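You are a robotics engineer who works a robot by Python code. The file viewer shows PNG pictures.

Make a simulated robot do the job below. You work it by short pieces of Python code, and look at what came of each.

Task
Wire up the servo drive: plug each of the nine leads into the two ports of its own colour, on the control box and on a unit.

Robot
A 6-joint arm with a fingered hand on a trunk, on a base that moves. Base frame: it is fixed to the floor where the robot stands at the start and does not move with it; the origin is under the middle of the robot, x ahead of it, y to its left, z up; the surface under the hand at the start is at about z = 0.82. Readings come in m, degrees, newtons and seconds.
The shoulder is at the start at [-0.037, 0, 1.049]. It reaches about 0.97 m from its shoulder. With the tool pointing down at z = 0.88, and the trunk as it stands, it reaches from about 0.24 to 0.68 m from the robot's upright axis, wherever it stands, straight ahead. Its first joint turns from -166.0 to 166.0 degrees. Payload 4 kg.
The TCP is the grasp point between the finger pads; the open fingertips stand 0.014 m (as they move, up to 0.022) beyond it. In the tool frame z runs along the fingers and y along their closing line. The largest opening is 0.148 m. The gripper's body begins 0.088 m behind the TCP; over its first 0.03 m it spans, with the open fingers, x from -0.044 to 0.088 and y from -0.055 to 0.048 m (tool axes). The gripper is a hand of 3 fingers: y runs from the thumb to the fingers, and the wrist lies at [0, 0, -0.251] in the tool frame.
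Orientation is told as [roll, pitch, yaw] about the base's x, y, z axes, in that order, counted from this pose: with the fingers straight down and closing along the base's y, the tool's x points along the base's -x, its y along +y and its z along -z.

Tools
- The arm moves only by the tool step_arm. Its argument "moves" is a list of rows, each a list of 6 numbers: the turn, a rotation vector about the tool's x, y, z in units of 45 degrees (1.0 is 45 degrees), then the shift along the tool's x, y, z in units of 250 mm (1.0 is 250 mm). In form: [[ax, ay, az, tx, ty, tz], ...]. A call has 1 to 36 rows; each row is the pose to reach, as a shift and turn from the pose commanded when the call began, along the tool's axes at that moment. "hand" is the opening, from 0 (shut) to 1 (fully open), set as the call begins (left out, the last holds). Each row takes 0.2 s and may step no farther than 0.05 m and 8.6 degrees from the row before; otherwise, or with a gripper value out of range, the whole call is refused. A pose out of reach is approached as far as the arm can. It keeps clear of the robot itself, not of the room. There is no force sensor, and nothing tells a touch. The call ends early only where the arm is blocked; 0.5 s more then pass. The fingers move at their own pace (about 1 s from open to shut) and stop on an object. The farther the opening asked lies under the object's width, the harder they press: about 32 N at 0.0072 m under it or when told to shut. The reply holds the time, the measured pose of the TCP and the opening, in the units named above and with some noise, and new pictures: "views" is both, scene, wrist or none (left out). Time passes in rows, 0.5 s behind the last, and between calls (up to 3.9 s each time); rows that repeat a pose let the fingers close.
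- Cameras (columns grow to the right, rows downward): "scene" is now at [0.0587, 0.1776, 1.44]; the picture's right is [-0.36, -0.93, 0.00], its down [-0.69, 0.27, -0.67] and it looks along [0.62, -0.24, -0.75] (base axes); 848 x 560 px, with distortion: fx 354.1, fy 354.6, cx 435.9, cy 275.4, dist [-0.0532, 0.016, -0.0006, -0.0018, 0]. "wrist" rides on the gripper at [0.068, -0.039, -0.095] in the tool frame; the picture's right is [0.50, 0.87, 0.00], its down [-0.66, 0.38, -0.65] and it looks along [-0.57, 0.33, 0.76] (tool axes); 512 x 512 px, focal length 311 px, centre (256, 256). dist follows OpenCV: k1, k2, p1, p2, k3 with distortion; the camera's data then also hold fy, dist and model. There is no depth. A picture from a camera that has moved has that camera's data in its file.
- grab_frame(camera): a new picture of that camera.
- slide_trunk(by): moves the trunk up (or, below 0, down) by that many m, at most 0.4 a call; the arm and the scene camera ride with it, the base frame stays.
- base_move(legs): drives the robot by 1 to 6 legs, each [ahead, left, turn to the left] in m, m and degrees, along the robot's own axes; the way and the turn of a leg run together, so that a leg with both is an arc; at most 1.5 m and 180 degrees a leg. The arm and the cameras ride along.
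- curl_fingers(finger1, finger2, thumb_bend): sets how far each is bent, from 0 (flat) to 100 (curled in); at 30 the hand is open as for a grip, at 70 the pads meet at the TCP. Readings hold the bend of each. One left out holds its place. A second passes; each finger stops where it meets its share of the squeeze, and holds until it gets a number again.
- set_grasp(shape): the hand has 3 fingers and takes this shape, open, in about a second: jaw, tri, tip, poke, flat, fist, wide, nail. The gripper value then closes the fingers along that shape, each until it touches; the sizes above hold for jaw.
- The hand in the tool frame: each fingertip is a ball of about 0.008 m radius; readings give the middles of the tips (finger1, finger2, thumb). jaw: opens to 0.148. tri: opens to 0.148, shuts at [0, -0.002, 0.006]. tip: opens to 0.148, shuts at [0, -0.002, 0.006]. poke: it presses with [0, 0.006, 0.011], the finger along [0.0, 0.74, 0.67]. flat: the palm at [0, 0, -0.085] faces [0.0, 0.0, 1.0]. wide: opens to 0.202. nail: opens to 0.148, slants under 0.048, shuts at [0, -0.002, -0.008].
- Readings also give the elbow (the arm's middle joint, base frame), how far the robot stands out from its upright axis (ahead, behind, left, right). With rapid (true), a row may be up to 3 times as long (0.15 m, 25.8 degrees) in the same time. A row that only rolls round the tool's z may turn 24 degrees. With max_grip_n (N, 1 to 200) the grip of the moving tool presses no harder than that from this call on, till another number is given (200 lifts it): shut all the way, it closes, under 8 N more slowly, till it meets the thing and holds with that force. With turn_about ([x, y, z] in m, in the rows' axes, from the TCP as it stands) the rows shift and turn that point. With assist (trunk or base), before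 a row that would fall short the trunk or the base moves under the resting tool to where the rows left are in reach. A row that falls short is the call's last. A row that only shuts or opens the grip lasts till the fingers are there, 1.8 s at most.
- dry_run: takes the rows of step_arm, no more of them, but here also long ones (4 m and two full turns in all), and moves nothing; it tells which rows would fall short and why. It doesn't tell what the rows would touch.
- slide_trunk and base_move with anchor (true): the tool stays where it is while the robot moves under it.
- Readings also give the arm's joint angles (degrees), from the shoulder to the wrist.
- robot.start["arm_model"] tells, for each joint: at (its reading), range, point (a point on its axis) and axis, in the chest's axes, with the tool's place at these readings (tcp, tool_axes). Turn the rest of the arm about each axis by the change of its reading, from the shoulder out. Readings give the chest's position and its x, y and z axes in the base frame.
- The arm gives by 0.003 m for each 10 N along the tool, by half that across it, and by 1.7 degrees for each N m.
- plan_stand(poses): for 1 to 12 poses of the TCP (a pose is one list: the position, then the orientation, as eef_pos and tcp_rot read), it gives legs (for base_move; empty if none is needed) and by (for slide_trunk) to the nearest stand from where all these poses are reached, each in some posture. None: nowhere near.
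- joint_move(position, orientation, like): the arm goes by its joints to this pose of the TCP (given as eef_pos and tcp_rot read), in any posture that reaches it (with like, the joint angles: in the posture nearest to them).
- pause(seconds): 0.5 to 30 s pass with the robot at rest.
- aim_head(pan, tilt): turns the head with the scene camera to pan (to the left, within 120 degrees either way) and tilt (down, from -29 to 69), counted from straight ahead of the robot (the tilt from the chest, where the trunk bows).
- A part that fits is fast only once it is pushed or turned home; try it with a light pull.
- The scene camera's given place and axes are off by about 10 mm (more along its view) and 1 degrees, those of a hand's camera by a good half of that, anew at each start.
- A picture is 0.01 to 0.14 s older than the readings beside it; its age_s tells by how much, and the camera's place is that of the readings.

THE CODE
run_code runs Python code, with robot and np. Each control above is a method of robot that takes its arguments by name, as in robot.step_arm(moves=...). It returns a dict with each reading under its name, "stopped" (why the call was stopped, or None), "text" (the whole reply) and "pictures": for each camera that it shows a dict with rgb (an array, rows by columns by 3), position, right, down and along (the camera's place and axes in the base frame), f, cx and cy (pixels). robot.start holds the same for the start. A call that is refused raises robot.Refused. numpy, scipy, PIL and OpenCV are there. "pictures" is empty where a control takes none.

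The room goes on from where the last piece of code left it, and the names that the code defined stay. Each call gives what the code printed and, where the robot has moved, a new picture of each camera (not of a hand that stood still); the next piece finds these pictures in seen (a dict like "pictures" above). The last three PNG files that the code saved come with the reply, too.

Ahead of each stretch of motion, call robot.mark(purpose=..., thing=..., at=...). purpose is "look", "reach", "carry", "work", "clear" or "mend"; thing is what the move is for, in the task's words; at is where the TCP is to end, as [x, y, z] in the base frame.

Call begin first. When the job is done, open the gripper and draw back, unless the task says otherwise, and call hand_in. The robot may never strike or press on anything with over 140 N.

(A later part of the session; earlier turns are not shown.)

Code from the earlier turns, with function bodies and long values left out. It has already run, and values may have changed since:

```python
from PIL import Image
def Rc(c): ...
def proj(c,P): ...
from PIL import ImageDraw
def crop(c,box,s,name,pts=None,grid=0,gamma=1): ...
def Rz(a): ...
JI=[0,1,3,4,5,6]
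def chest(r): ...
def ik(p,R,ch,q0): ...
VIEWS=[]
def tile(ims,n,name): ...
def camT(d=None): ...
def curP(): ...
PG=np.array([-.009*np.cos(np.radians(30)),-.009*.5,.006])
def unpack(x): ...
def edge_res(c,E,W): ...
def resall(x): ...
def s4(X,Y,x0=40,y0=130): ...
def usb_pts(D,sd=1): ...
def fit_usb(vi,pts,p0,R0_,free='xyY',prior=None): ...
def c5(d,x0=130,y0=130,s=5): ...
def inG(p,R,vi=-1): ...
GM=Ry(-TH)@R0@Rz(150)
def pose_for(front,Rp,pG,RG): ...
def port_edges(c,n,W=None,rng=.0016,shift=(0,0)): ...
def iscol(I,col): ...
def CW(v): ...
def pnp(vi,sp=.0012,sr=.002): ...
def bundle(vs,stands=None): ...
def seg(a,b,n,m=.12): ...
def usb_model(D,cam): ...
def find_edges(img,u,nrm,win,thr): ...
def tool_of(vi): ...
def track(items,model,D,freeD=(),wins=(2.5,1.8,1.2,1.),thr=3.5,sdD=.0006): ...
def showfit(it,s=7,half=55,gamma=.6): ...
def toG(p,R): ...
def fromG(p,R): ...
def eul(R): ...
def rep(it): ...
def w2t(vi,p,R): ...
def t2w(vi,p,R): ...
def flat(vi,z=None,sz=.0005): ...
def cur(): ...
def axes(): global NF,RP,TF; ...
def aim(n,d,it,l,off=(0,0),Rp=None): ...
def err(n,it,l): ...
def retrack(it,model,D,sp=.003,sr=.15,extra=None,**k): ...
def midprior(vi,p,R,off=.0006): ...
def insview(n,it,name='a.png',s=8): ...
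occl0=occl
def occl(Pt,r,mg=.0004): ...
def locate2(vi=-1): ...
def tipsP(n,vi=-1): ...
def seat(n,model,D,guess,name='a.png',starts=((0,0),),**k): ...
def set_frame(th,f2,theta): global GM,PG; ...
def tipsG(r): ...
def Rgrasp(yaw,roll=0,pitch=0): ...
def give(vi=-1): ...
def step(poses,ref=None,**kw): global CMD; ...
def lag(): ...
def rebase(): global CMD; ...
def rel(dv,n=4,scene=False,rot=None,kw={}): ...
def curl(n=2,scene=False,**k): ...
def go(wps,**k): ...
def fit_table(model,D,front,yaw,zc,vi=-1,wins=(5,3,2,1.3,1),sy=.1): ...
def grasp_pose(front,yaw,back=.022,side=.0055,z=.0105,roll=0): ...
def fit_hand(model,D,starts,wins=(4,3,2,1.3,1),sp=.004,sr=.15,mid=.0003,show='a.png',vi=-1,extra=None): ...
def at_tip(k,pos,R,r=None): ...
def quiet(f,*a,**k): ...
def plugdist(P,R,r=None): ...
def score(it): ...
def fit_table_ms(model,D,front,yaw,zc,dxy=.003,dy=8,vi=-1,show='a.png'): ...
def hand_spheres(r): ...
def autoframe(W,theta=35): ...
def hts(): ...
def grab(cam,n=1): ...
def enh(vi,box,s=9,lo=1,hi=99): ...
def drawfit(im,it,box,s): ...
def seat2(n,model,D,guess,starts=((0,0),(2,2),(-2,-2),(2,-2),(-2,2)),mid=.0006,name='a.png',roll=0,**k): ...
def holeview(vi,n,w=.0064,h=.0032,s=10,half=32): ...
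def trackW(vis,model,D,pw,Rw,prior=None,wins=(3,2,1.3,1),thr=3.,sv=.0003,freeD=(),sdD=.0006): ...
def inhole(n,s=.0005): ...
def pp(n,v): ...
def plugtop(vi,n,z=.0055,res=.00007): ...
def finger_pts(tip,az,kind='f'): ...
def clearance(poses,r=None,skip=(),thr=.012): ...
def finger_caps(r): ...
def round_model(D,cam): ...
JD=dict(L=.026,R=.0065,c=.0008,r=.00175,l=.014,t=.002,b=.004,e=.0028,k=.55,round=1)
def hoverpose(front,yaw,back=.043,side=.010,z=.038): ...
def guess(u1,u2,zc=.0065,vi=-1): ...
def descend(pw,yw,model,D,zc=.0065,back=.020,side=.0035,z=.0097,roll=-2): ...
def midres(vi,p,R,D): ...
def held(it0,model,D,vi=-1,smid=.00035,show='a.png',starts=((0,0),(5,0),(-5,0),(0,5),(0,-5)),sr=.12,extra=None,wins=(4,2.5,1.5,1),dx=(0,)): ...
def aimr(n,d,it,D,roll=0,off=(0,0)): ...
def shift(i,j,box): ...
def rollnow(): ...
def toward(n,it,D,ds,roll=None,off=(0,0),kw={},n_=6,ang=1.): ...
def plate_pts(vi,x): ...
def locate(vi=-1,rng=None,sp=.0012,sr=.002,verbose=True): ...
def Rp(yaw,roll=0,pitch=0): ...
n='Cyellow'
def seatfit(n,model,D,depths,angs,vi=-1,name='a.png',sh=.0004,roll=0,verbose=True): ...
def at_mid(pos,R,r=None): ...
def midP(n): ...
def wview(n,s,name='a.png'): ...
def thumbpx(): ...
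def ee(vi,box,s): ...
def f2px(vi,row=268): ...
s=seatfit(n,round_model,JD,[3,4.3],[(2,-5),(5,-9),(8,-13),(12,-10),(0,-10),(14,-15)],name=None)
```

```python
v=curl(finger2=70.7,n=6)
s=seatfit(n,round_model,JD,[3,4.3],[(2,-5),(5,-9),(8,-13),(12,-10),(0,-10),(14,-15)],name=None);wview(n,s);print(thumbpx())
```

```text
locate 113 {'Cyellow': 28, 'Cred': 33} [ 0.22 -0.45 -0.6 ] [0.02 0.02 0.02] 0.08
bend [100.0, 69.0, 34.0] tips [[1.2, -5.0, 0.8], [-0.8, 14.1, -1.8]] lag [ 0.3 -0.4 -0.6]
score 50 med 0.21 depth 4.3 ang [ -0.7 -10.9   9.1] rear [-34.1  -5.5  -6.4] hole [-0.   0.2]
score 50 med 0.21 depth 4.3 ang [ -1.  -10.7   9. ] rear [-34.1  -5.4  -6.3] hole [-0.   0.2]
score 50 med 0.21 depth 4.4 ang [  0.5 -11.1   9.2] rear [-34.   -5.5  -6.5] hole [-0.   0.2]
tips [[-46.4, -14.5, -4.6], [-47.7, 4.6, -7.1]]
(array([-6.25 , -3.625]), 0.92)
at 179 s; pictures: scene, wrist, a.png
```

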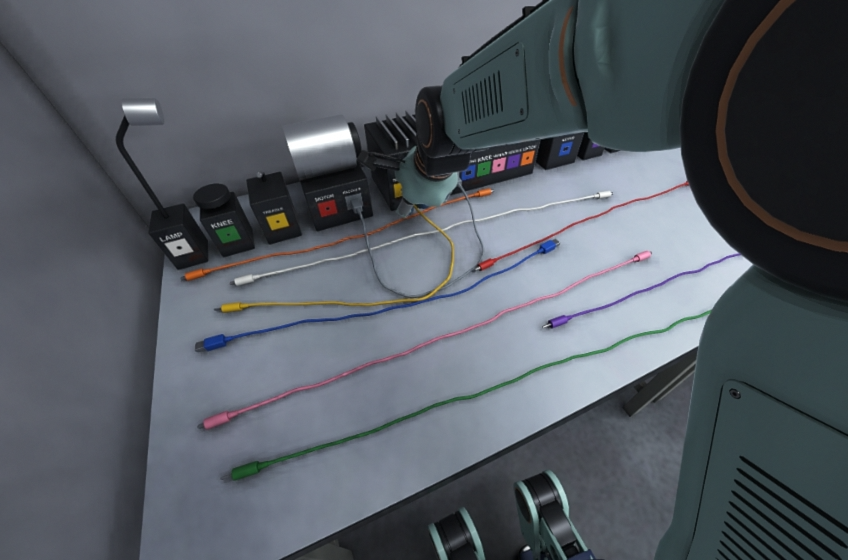

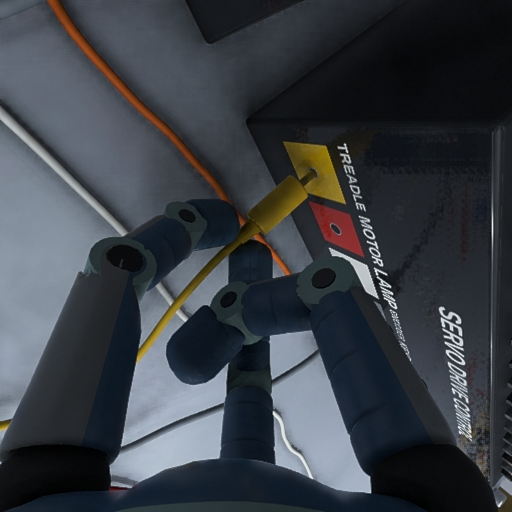

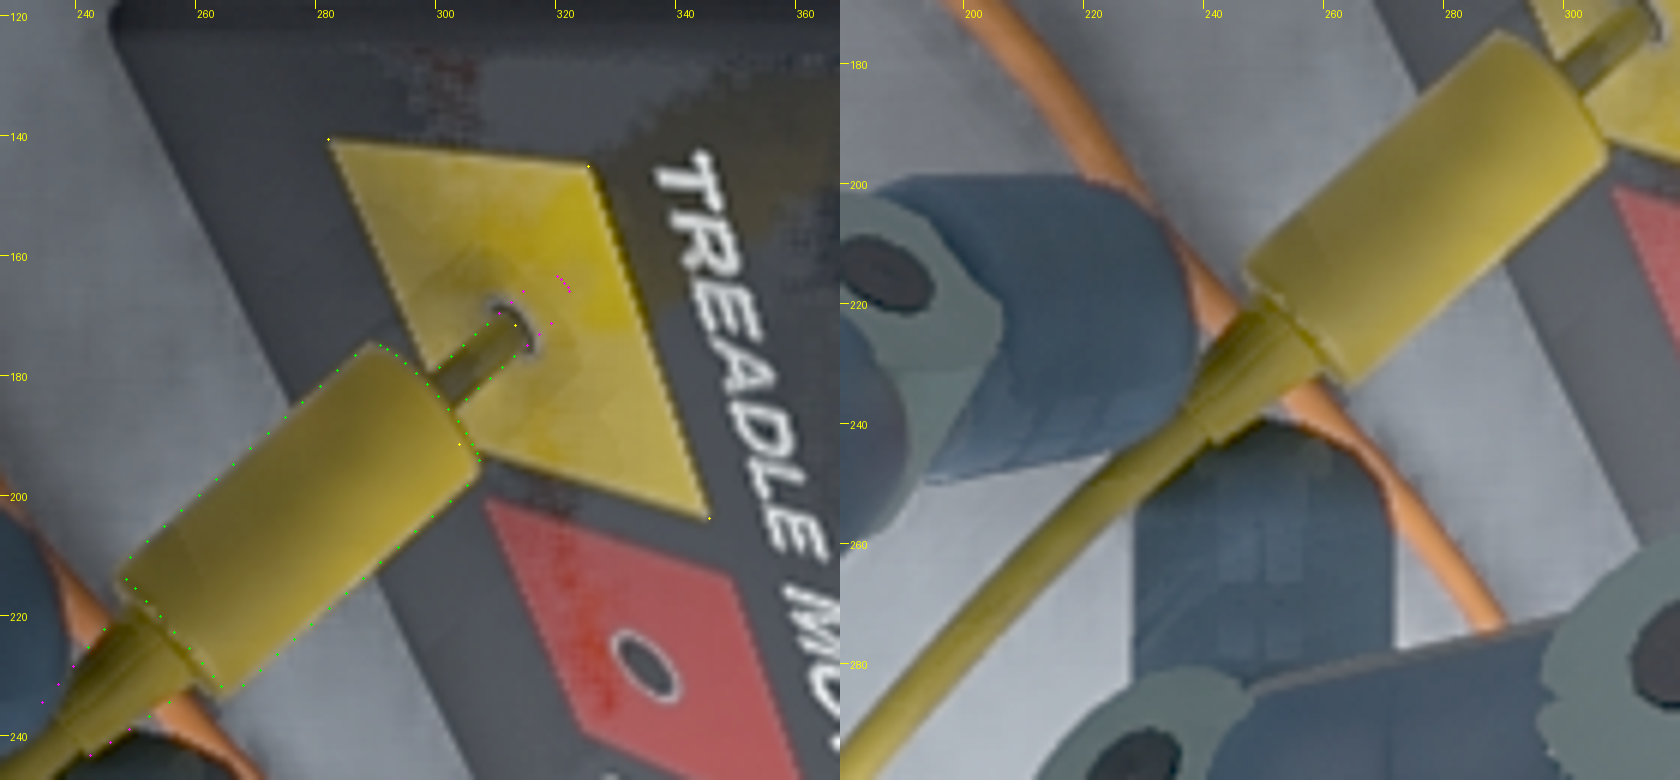

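```python
v=curl(finger2=71.5,n=6)
s=seatfit(n,round_model,JD,[3,4.3],[(2,-5),(5,-9),(8,-13),(12,-10),(0,-10),(14,-15)],name=None);wview(n,s);print(thumbpx())
```

```text
(still moving for 2 frames)
locate 114 {'Cyellow': 29, 'Cred': 34} [ 0.19 -0.5  -0.64] [0.01 0.02 0.02] 0.06
bend [100.0, 71.0, 34.0] tips [[2.2, -2.1, 3.8], [-1.2, 15.6, -3.3]] lag [ 0.2 -0.4 -0.5]
score 48 med 0.23 depth 4.5 ang [  0.9 -13.2   7.4] rear [-33.8  -4.4  -8. ] hole [-0.1  0.1]
score 48 med 0.23 depth 4.5 ang [  0.1 -13.3   7.4] rear [-33.8  -4.4  -8. ] hole [-0.1  0.1]
score 48 med 0.21 depth 4.4 ang [ -0.4 -12.8   7.1] rear [-33.9  -4.3  -7.7] hole [-0.1  0.1]
tips [[-45.4, -11.7, -1.4], [-48.2, 6.0, -8.5]]
(array([-8.875, -5.   ]), 0.92)
at 181 s; pictures: scene, wrist, a.png
```

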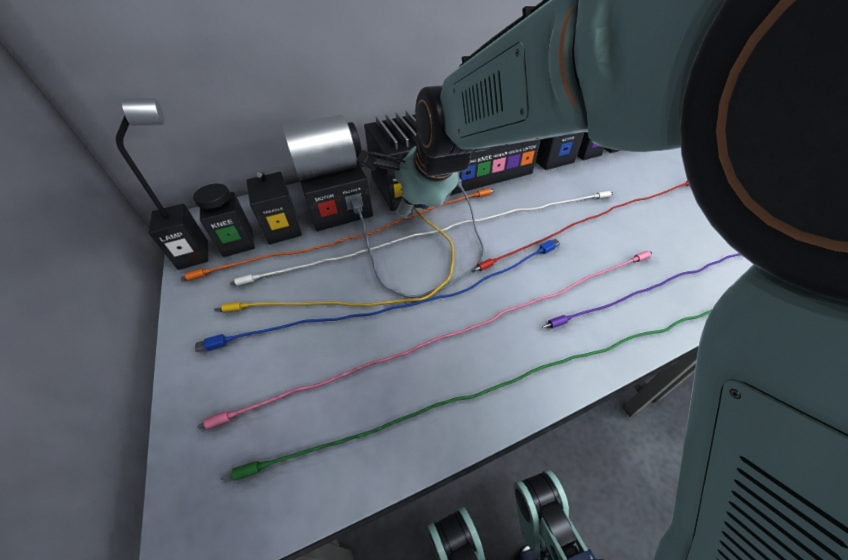

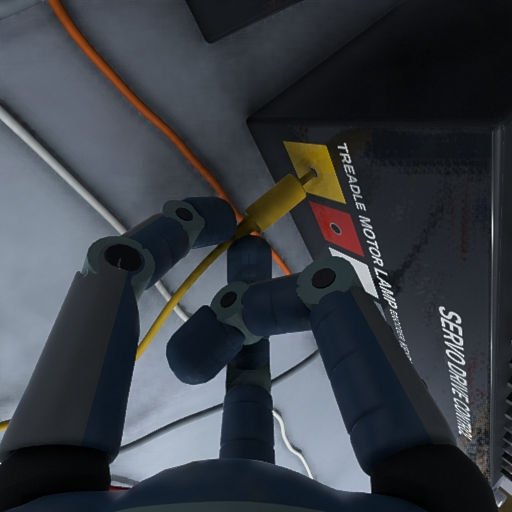

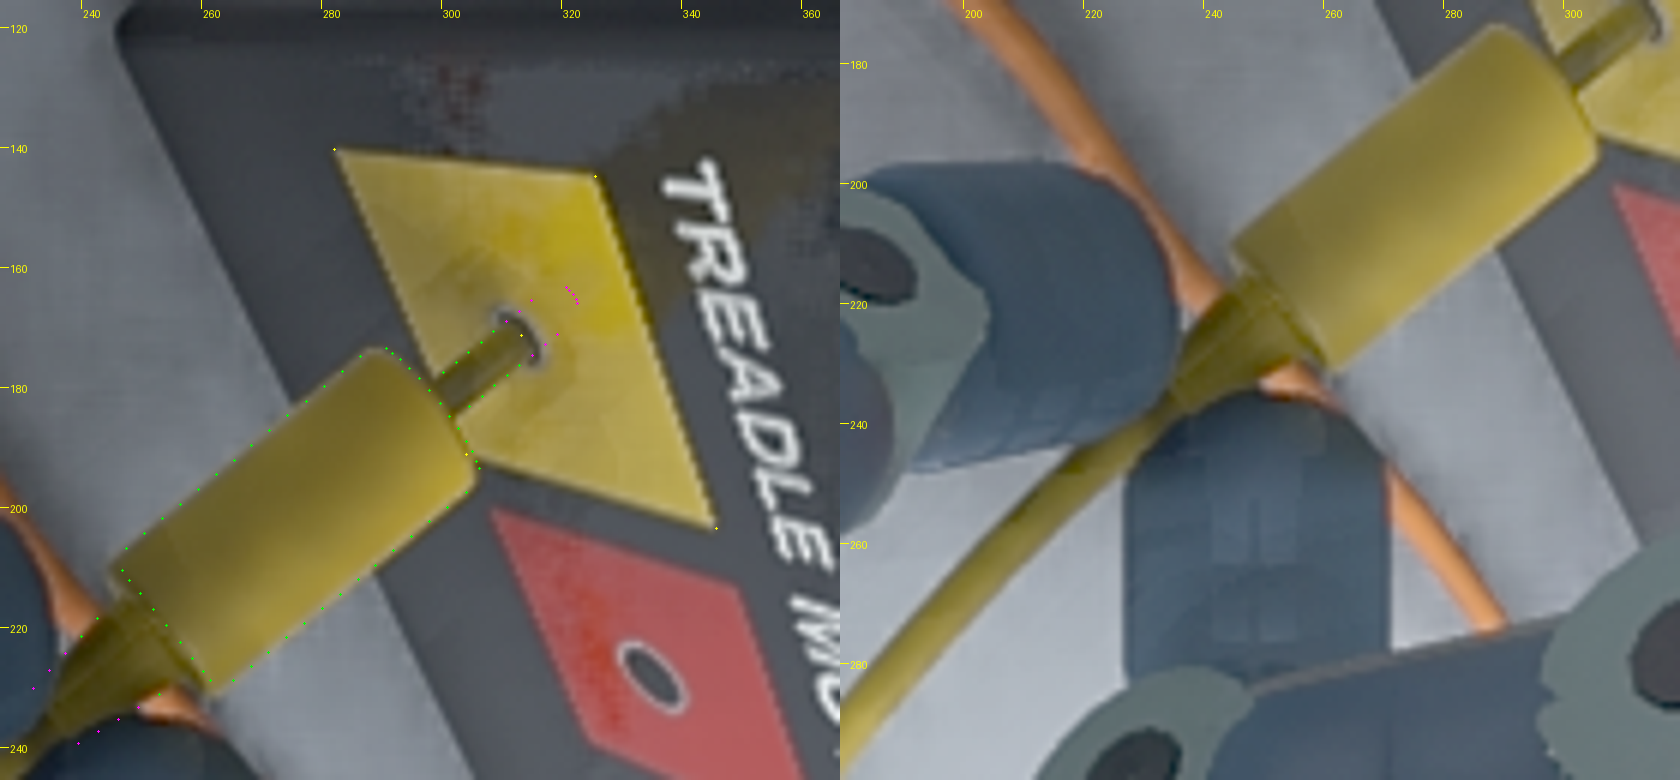

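```python
v=curl(finger2=69.7,n=3)
print(thumbpx())
v=rel([(2,-.3,-.4),(5,-.6,-.8),(7,-.6,-.8)],n=6)
s=seatfit(n,round_model,JD,[3,4.3],[(2,-5),(5,-9),(8,-13),(12,-10),(0,-10),(14,-15)],name=None);wview(n,s);print(thumbpx())
```

```text
locate 115 {'Cyellow': 29, 'Cred': 33} [ 0.18 -0.44 -0.65] [0.02 0.02 0.02] 0.07
bend [100.0, 70.0, 33.0] tips [[1.6, -4.4, 1.0], [-1.9, 15.8, -3.8]] lag [ 0.3 -0.4 -0.7]
(array([-9.125, -5.25 ]), 0.92)
locate 116 {'Cyellow': 29, 'Cred': 28} [ 0.73  0.5  -0.98] [ 0.04  0.03 -0.01] 0.05
moved [ 5.99 -0.67 -0.65] asked [ 7.  -0.6 -0.8] lag [-0.8 -0.5 -0.5] tips [[1.5, -4.6, 2.4], [-1.9, 15.8, -3.8]]
score 46 med 0.31 depth 3.9 ang [-0.4 -9.3  7.7] rear [-34.8  -4.8  -5.6] hole [-0.1  0.2]
score 45 med 0.25 depth 3.8 ang [-0.6 -8.5  7.3] rear [-35.   -4.6  -5.1] hole [-0.1  0.2]
score 45 med 0.30 depth 3.9 ang [  1.2 -10.8   8.6] rear [-34.5  -5.3  -6.4] hole [-0.1  0.2]
tips [[-40.2, -14.8, -3.6], [-42.8, 5.8, -9.8]]
(array([-9.375, -5.5  ]), 0.91)
at 183 s; pictures: scene, wrist, a.png
```

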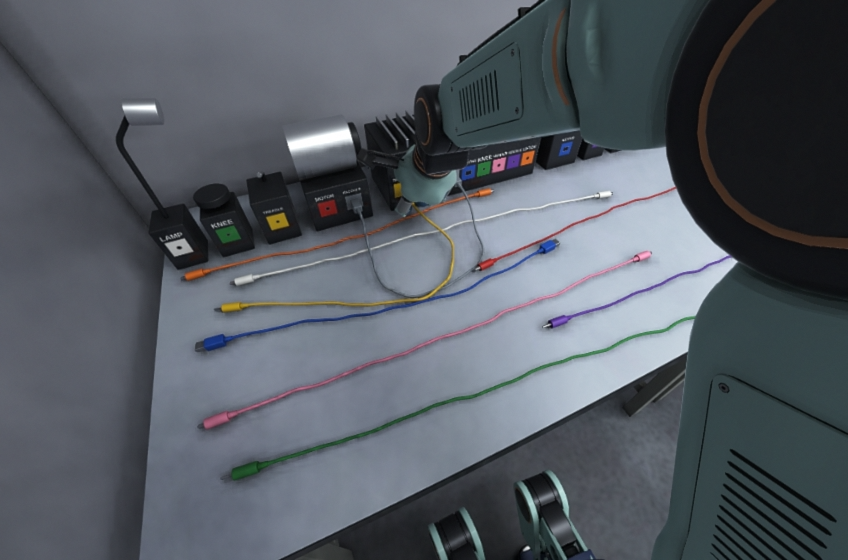

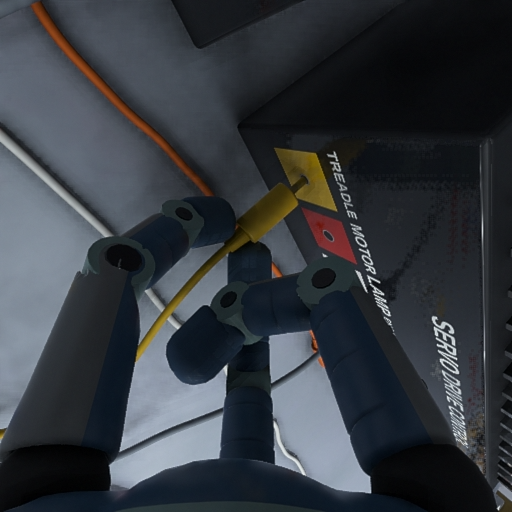

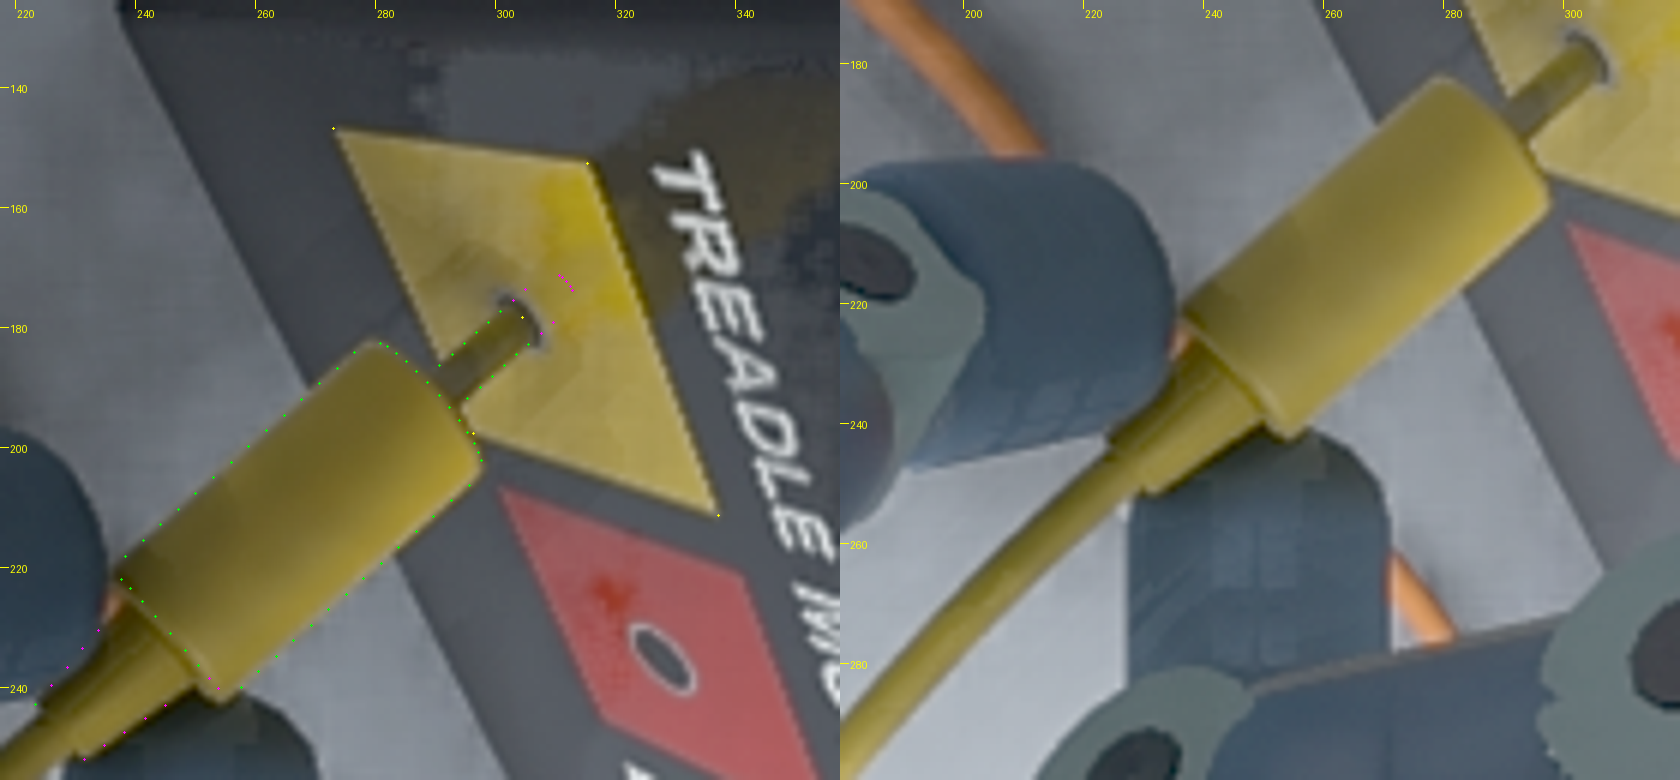

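```python
v=curl(finger2=72.3,n=6)
s=seatfit(n,round_model,JD,[3,4.3],[(2,-5),(5,-9),(8,-13),(12,-10),(0,-10),(3,0)],name=None);wview(n,s);print(thumbpx())
```

```text
locate 117 {'Cyellow': 29, 'Cred': 28} [ 0.73  0.48 -0.94] [ 0.04  0.03 -0.01] 0.04
bend [100.0, 72.0, 33.0] tips [[1.8, -2.1, 3.6], [-1.9, 15.8, -3.8]] lag [-0.4 -0.5 -0.3]
score 48 med 0.24 depth 4.0 ang [ 0.2 -5.3  6.6] rear [-35.2  -4.2  -3.1] hole [-0.1  0.2]
score 48 med 0.23 depth 4.0 ang [-0.1 -4.9  6.3] rear [-35.2  -3.9  -2.7] hole [-0.   0.4]
score 48 med 0.26 depth 4.2 ang [ 0.7 -5.9  7. ] rear [-34.9  -4.3  -3.2] hole [-0.   0.4]
tips [[-39.4, -12.4, -2.2], [-42.4, 5.7, -9.6]]
(array([-9.125, -5.375]), 0.91)
at 185 s; pictures: scene, wrist, a.png
```

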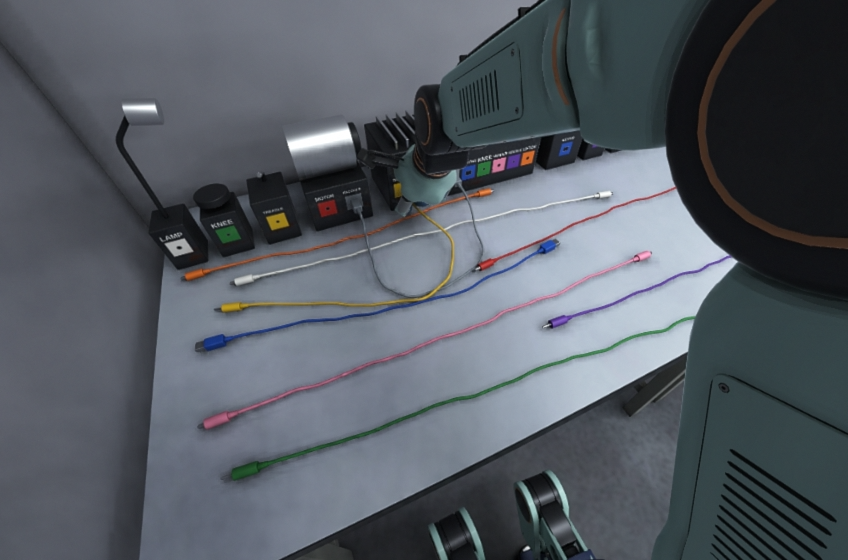

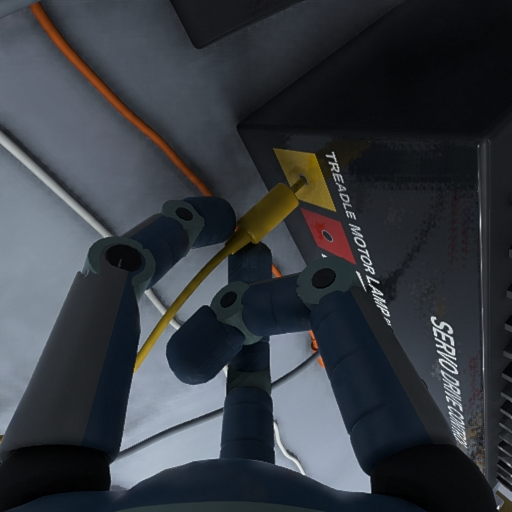

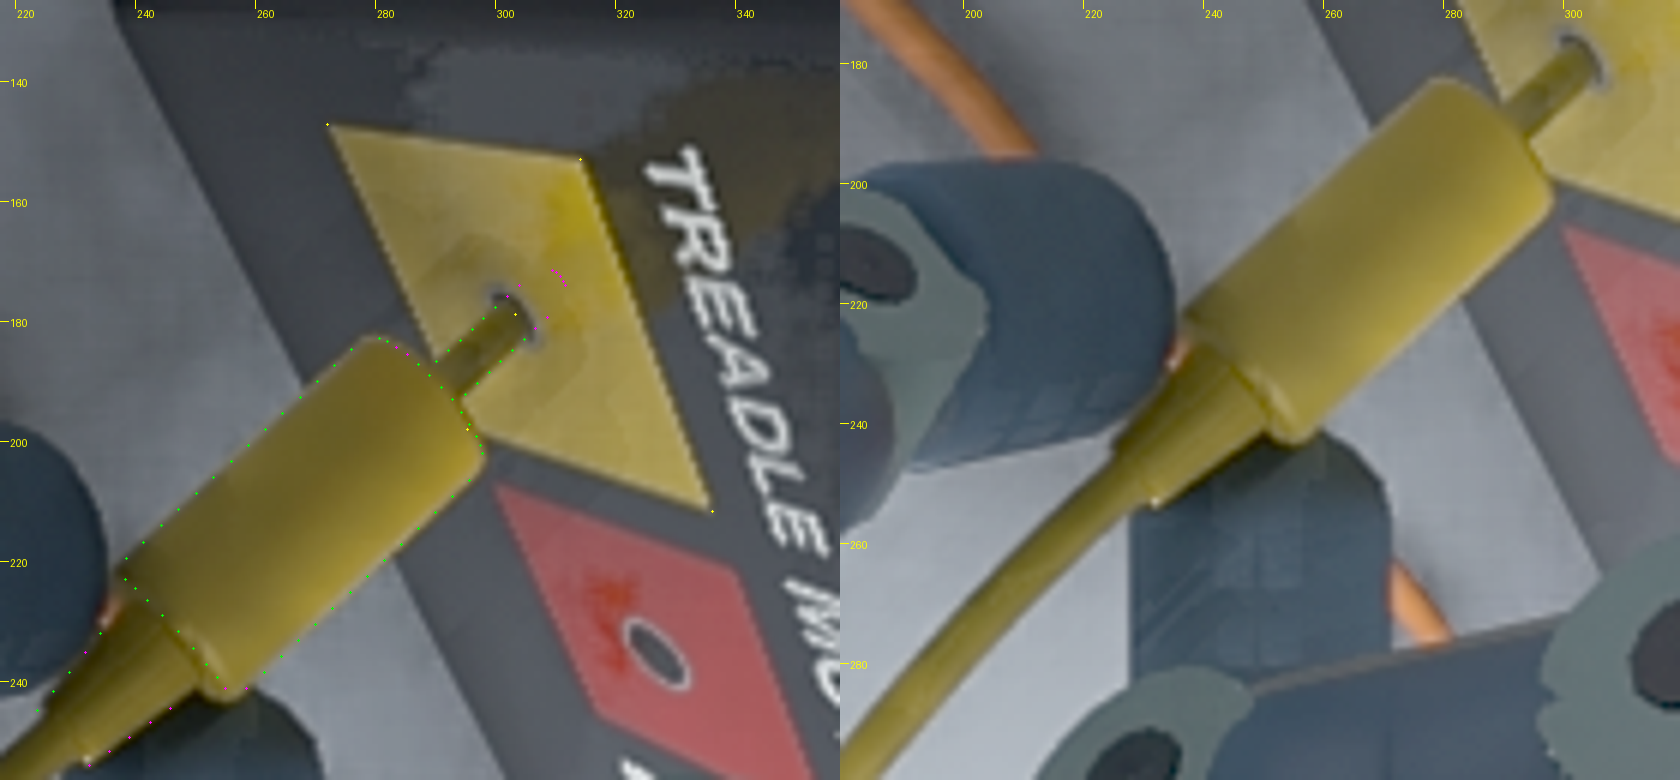

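```python
v=curl(finger2=69.5,n=1)
v=rel([(-.7,-.4,1.5),(-1.3,-.8,3)],n=3)
s=seatfit(n,round_model,JD,[3,4.3],[(5,-9),(8,-13),(12,-10)],name=None)
v=curl(finger2=72.5,n=6)
s=seatfit(n,round_model,JD,[3,4.3],[(2,-5),(5,-9),(8,-13),(12,-10),(0,-10),(3,0)],name=None);wview(n,s);print(thumbpx())
```

```text
locate 118 {'Cyellow': 28, 'Cred': 28} [ 0.73  0.46 -0.91] [ 0.04  0.03 -0.01] 0.05
bend [100.0, 69.0, 33.0] tips [[1.7, -6.8, 0.5], [-1.9, 15.8, -3.8]] lag [-0.5 -0.5 -0.3]
locate 119 {'Cyellow': 28, 'Cred': 29} [ 1.32 -0.24  0.7 ] [0.02 0.05 0.02] 0.04
moved [ 0.07 -0.04  2.43] asked [-1.3 -0.8  3. ] lag [ 0.9  0.3 -0.9] tips [[1.7, -6.8, 0.5], [-1.9, 15.8, -3.8]]
score 49 med 0.23 depth 3.9 ang [ 0.1 -9.2 11.6] rear [-34.4  -7.2  -5.3] hole [-0.2  0.4]
score 48 med 0.30 depth 4.0 ang [ 0.2 -8.2 11. ] rear [-34.5  -6.9  -4.7] hole [-0.2  0.3]
score 22 med 0.34 depth 4.0 ang [ 0.5 -9.1  5.5] rear [-35.   -3.9  -5.3] hole [-0.5  0.4]
tips [[-39.7, -17.1, -3.0], [-42.4, 5.7, -7.3]]
locate 120 {'Cyellow': 29, 'Cred': 28} [ 1.31 -0.26  0.73] [0.02 0.05 0.02] 0.05
bend [100.0, 72.0, 33.0] tips [[3.3, -1.0, 5.3], [-1.9, 15.8, -3.8]] lag [ 0.8  0.2 -1.1]
score 51 med 0.20 depth 4.7 ang [-0.   1.4 -0.8] rear [-34.9   0.4   0.9] hole [-0.1  0.1]
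score 45 med 0.18 depth 4.3 ang [ 0.  -0.8  0.5] rear [-35.3  -0.4  -0.4] hole [-0.1  0.1]
score 45 med 0.17 depth 4.4 ang [ 0.9 -1.1  0.7] rear [-35.2  -0.5  -0.6] hole [-0.1  0.1]
tips [[-37.9, -11.4, 1.7], [-42.4, 5.6, -7.4]]
(array([-9.25 , -5.375]), 0.91)
at 188 s; pictures: scene, wrist, a.png
```

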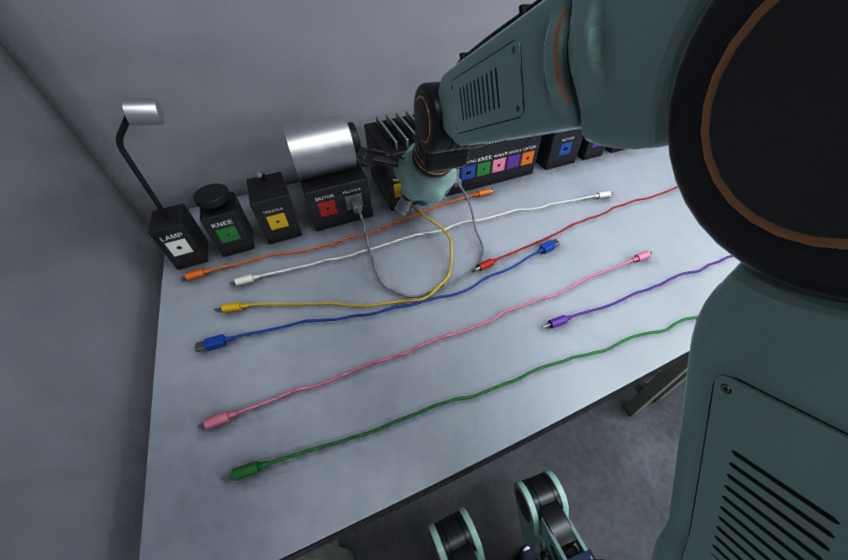

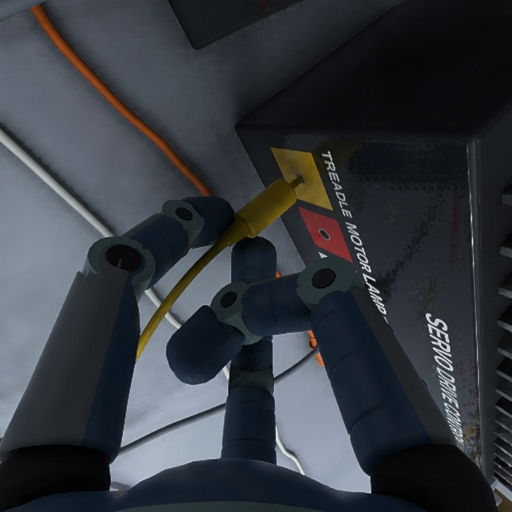

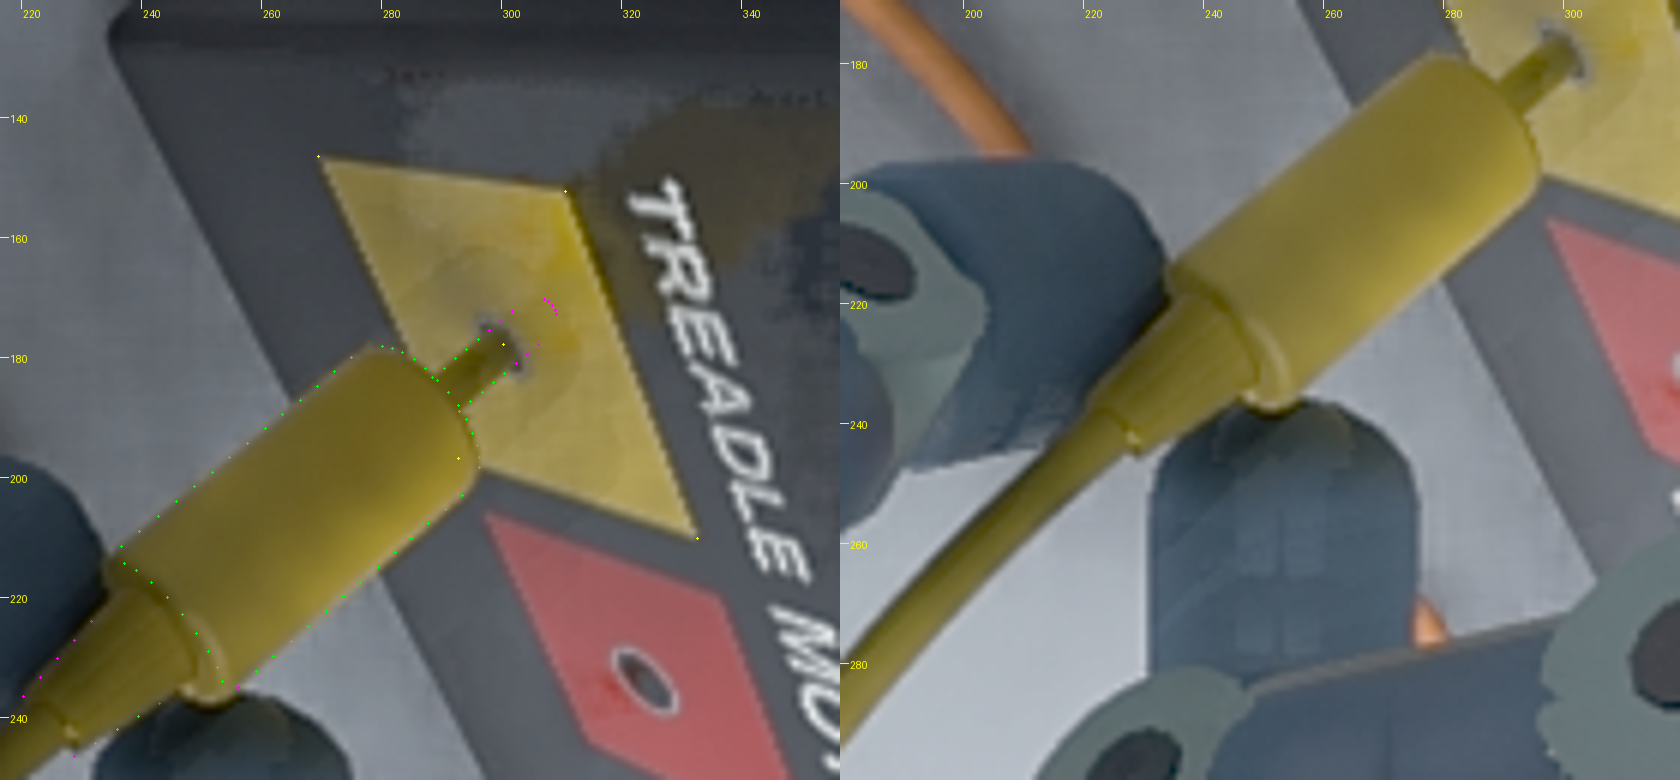

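```python
v=rel([(0,-.5,-2),(0,-2,-5),(0,-3,-7)],n=1,kw=dict(max_grip_n=200))
v=curl(finger2=61.5,n=4)
s=seatfit(n,round_model,JD,[3,4.3],[(2,-5),(5,-9),(8,-13),(12,-10),(0,-10),(14,-14)],name=None);wview(n,s);print(thumbpx())
```

```text
locate 121 {'Cyellow': 28, 'Cred': 27} [ 0.85  0.18 -0.49] [0.04 0.02 0.02] 0.05
moved [-0.35 -2.21 -7.62] asked [ 0 -3 -7] lag [ 0.5  1.  -1.7] tips [[1.8, 0.6, 5.1], [-1.9, 15.8, -3.8]]
locate 122 {'Cyellow': 27, 'Cred': 25} [ 0.87  0.2  -0.46] [0.04 0.02 0.02] 0.06
bend [100.0, 61.0, 33.0] tips [[-4.1, -19.1, -2.8], [-1.9, 15.8, -3.8]] lag [ 0.4  1.1 -1.7]
score 52 med 0.21 depth 3.5 ang [  0.6 -11.4   8.6] rear [-34.8  -5.4  -7.1] hole [-0.1  0. ]
score 51 med 0.32 depth 3.8 ang [  0.4 -14.4  10.3] rear [-33.9  -6.3  -8.8] hole [-0.1 -0. ]
score 51 med 0.32 depth 3.8 ang [ -1.  -14.2  10.2] rear [-34.   -6.2  -8.8] hole [-0.1 -0. ]
tips [[-46.5, -31.3, -14.0], [-42.9, 3.5, -15.0]]
(array([-8.875, -5.25 ]), 0.92)
at 190 s; pictures: scene, wrist, a.png
```

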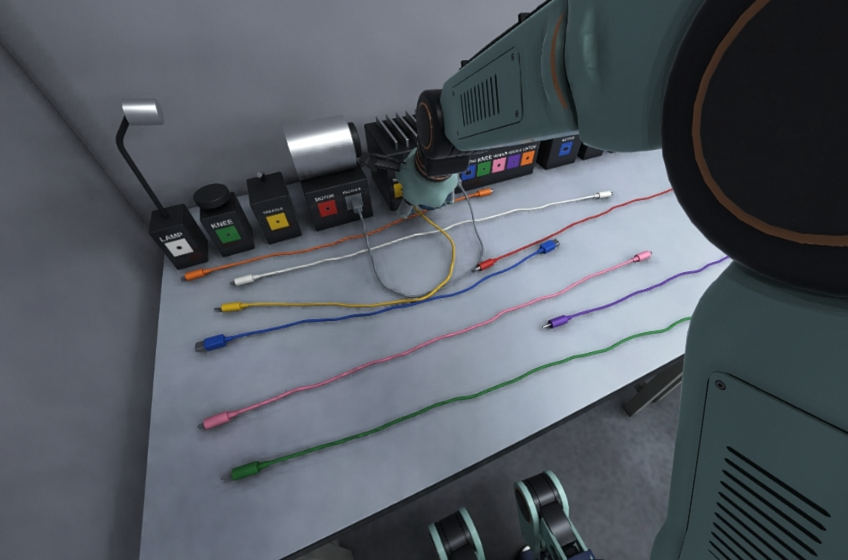

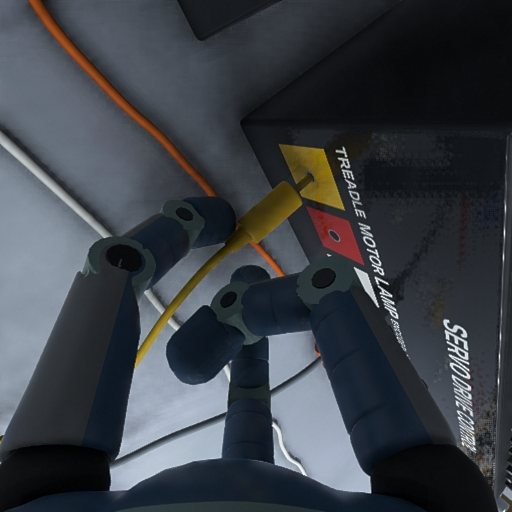

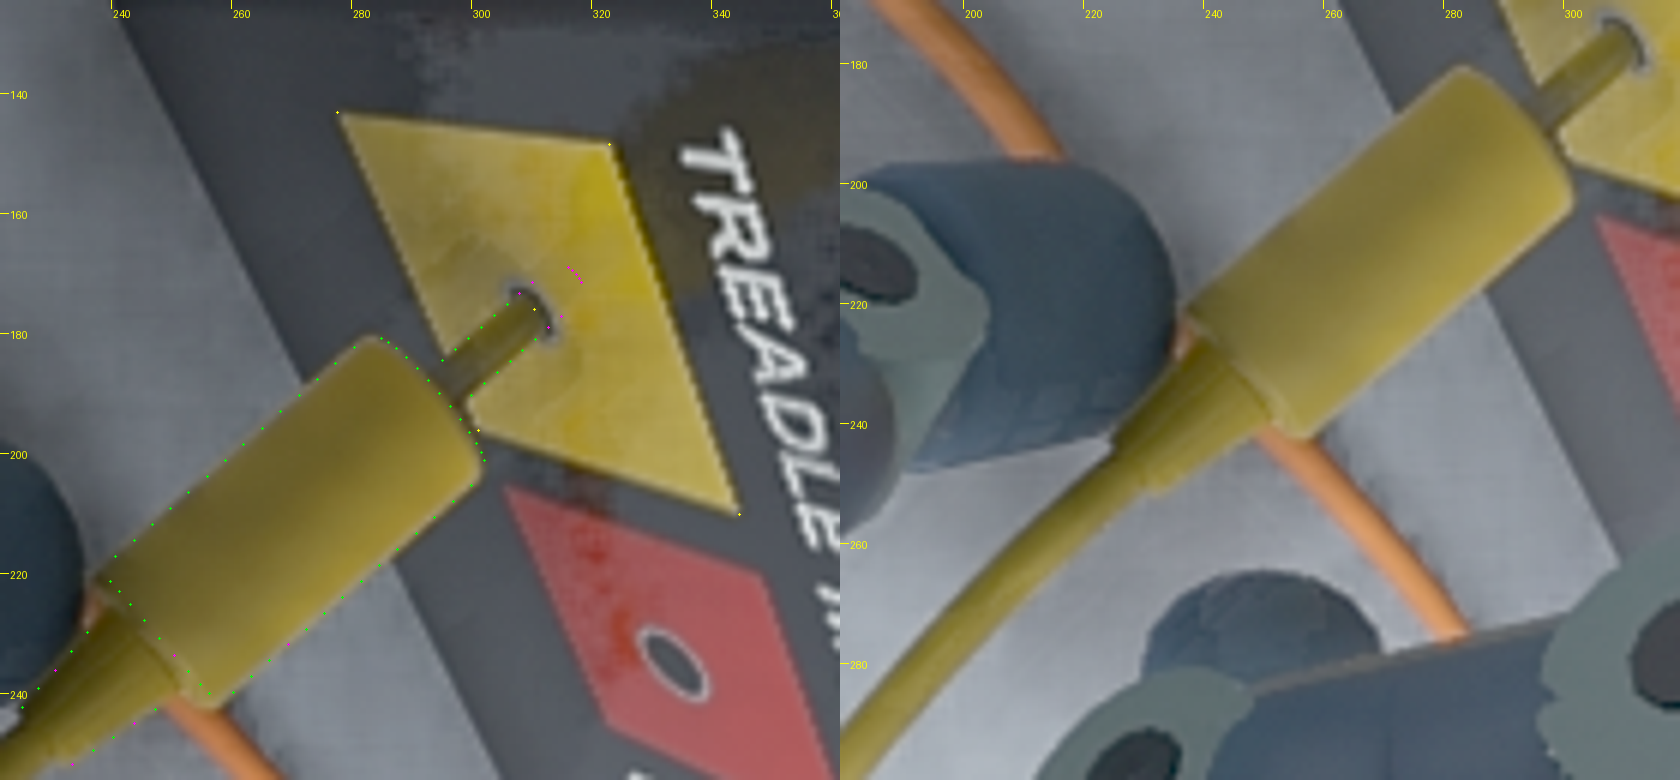

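```python
OLD=dict(PG=PG.copy(),GM=GM.copy(),hs=hand_spheres,fc=finger_caps)
def tri_frame(theta,y=.006):
    t=np.radians(theta);x=np.array([0,np.cos(t),np.sin(t)]);yy=np.array([1.,0,0]);return np.array([0,y,.006]),np.array([x,yy,np.cross(x,yy)])
AZ=(30,150,-90)
def hs3(r):
    T=r['fingertips'];S=[];nm=[]
    for k in range(3): S+=finger_pts(T[k],AZ[k]);nm+=[('f1','f2','th')[k]+x for x in('tip','dist','dip','mid','pip','prox')]
    S+=[(Rz(a)@[.036,0,-.102],.016) for a in AZ]+[(np.array([0,0,z]),r_) for z,r_ in[(-.125,.044),(-.165,.042),(-.2,.045),(-.251,.062)]];nm+=['palm']*6+['wrist']
    S+=[(np.array([.071,-.041,-.104]),.021),(np.array([.06,-.035,-.135]),.014)];nm+=['cam']*2
    return np.array([s[0] for s in S]),np.array([s[1] for s in S]),nm
def fc3(r):
    T=np.array(r['fingertips']);C=[]
    for k in range(3):
        S=finger_pts(T[k],AZ[k]);C+=[(S[0][0],S[1][0],.0085),(S[1][0],S[2][0],.0098),(S[2][0],S[4][0],.0102),(S[4][0],Rz(AZ[k])@[.038,0,-.09],.013)]
    return C
P_old,R_old=curP();tp0,tR0=cur()
finger_caps=fc3;ct=camT();ims=[]
for th in (10,18,26):
    pg,gm=tri_frame(th,.005);rr=dict(fingertips=[[.0127,.005,.006],[-.0127,.005,.006],[0,-.010,-.003]])
    p=pg+gm.T@[.019,0,-.002];R=gm.T;Pm,_=round_model(JD,R.T@(ct['position']-p));Pm=p+Pm@R.T;oc=occl0(Pm,rr);u=proj(ct,Pm)
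    U,V=np.meshgrid(np.arange(170,400,1.),np.arange(150,330,1.));D_=np.c_[(U.ravel()-256)/ct['f'],(V.ravel()-256)/ct['f'],np.ones(U.size)]@Rc(ct).T
    M=occl0(ct['position']+D_*.16,rr).reshape(U.shape);im=Image.fromarray(np.uint8(np.where(M,70,200))).convert('RGB').resize((690,540));d=ImageDraw.Draw(im)
    for a,o in zip(u,oc): d.ellipse([(a[0]-170)*3-2,(a[1]-150)*3-2,(a[0]-170)*3+2,(a[1]-150)*3+2],fill=(255,0,0) if o else (0,160,0))
    for dd in (.0375,):
        for a,b in [(1,1),(1,-1),(-1,1),(-1,-1)]:
            q=proj(ct,pg+gm.T@[dd,a*.01466,b*.01466-.002]);d.ellipse([(q[0]-170)*3-4,(q[1]-150)*3-4,(q[0]-170)*3+4,(q[1]-150)*3+4],fill=(255,200,0))
    ims.append(im);print(th,'thumb in G',(gm@(np.array(rr['fingertips'][2])-pg)*1000).round(1))
finger_caps=OLD['fc'];tile(ims,2,'a.png')
r=VIEWS[-1]['r'];q0=np.array(r['joint angles'])[JI];ch=chest(r);print(q0)
pg,gm=tri_frame(18)
for nm_,pos,yaw in [('Cyellow',pp('Cyellow',(-17,0,0)),2.7),('Uyellow',pp('Uyellow',(-17,0,0)),2.7),('Uwhite',pp('Uwhite',(-17,0,0)),2.7),('yL',(.679,.39,.83),90),('wR',(.707,-.28,.83),-90),('gL',(.438,.40,.83),90)]:
    R=Rz(yaw)@gm;q,e=ik(np.array(pos)-R@pg,R,ch,np.array([0,5,98,0,40,-6.-yaw]));print(nm_,q.round(0),round(e,4))
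```

```text
10 thumb in G [-16.3   0.    6.3]
18 thumb in G [-17.    0.    3.9]
26 thumb in G [-17.4   0.    1.5]
[ -0.6   7.5 100.5   3.6  23.3  50.9]
Cyellow [-2. 17. 78. -0. 53. -1.] 0.0
Uyellow [-27.  26.  66. -15.  60.  28.] 0.0
Uwhite [-40.  45.  33. -20.  77.  37.] 0.0
yL [-26.  21.  79.  12.  60. -71.] 0.0
wR [ 29.  30.  65. -10.  65.  66.] 0.0
gL [-45.  -5. 122.   5.  40. -51.] 0.0
at 190 s; pictures: a.png
```

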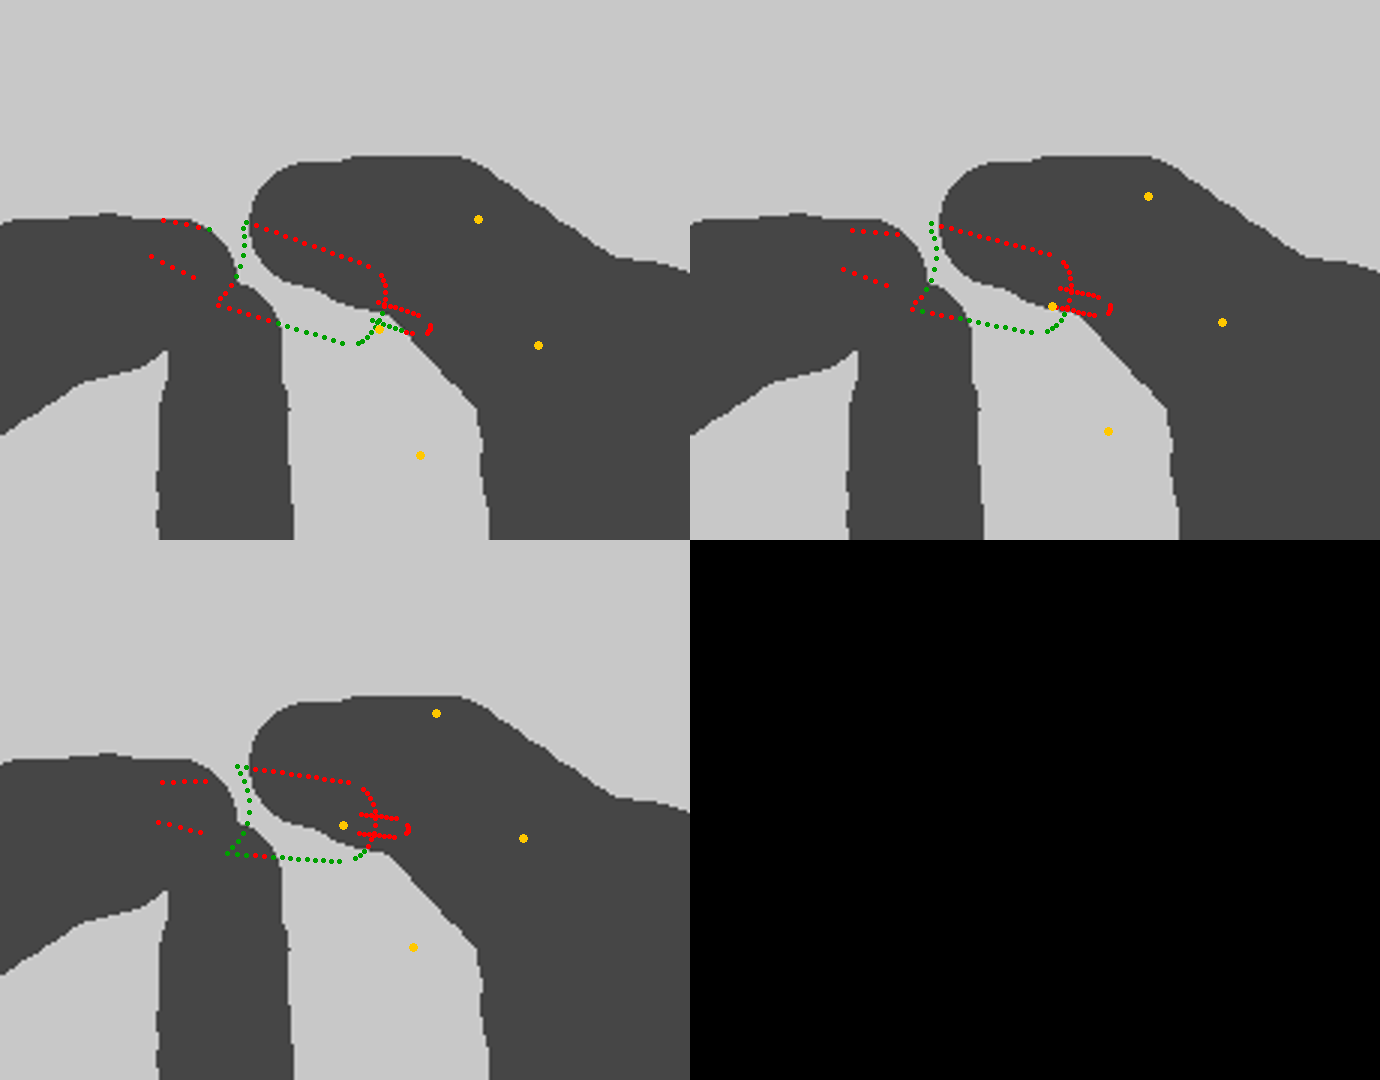

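```python
robot.mark(purpose='mend',thing='yellow lead, new grip with the thumb behind the plug',at=[float(x) for x in pp(n,(-55,0,28))])
P,R=curP()
v=go([(P+RP@[-.0005,.005,.002],R),(P+RP@[-.003,.007,.02],R),(P+RP@[-.014,.008,.043],R)],vmax=.02,scene=False,usecmd=False,n=2)
v=curl(finger1=61.5,finger2=61.5,thumb_bend=68,n=4)
print(v['r']['fingertips'])
crop(v['w'],(100,100,420,400),3,'a.png',gamma=.6,grid=20)
```

```text
clearance mm: {}
5 rows; q min [-2.  3. 99.  2. 23. 52.] max [ -1.   7. 101.   3.  29.  53.] end [ -2.   3. 100.   2.  29.  53.] err 0.0
locate 123 {'Cyellow': 27, 'Cred': 40, 'Ugrey': 3, 'Cwhite': 24} [ 0.96  0.37 -0.39] [ 0.07  0.07 -0.02] 0.1
miss mm [-1.3 -1.   1.4] deg [-0.  -0.1 -0.1] lag [-0.8  0.1 -0.2] tips [[-4.1, -19.1, -2.8], [-1.9, 15.8, -3.8]]
locate 124 {'Cyellow': 28, 'Cred': 25, 'Ugrey': 3, 'Cwhite': 3} [ 1.09  0.45 -0.26] [0.05 0.04 0.  ] 0.1
bend [71.0, 61.0, 69.0] tips [[-4.1, -19.1, -2.8], [-1.3, 7.0, 7.8]] lag [-0.8  0.2 -0.4]
[[0.0116, 0.0065, -0.0037], [-0.0218, 0.0114, 0.0052], [0.0003, -0.0051, -0.0012]]
at 193 s; pictures: scene, wrist, a.png
```

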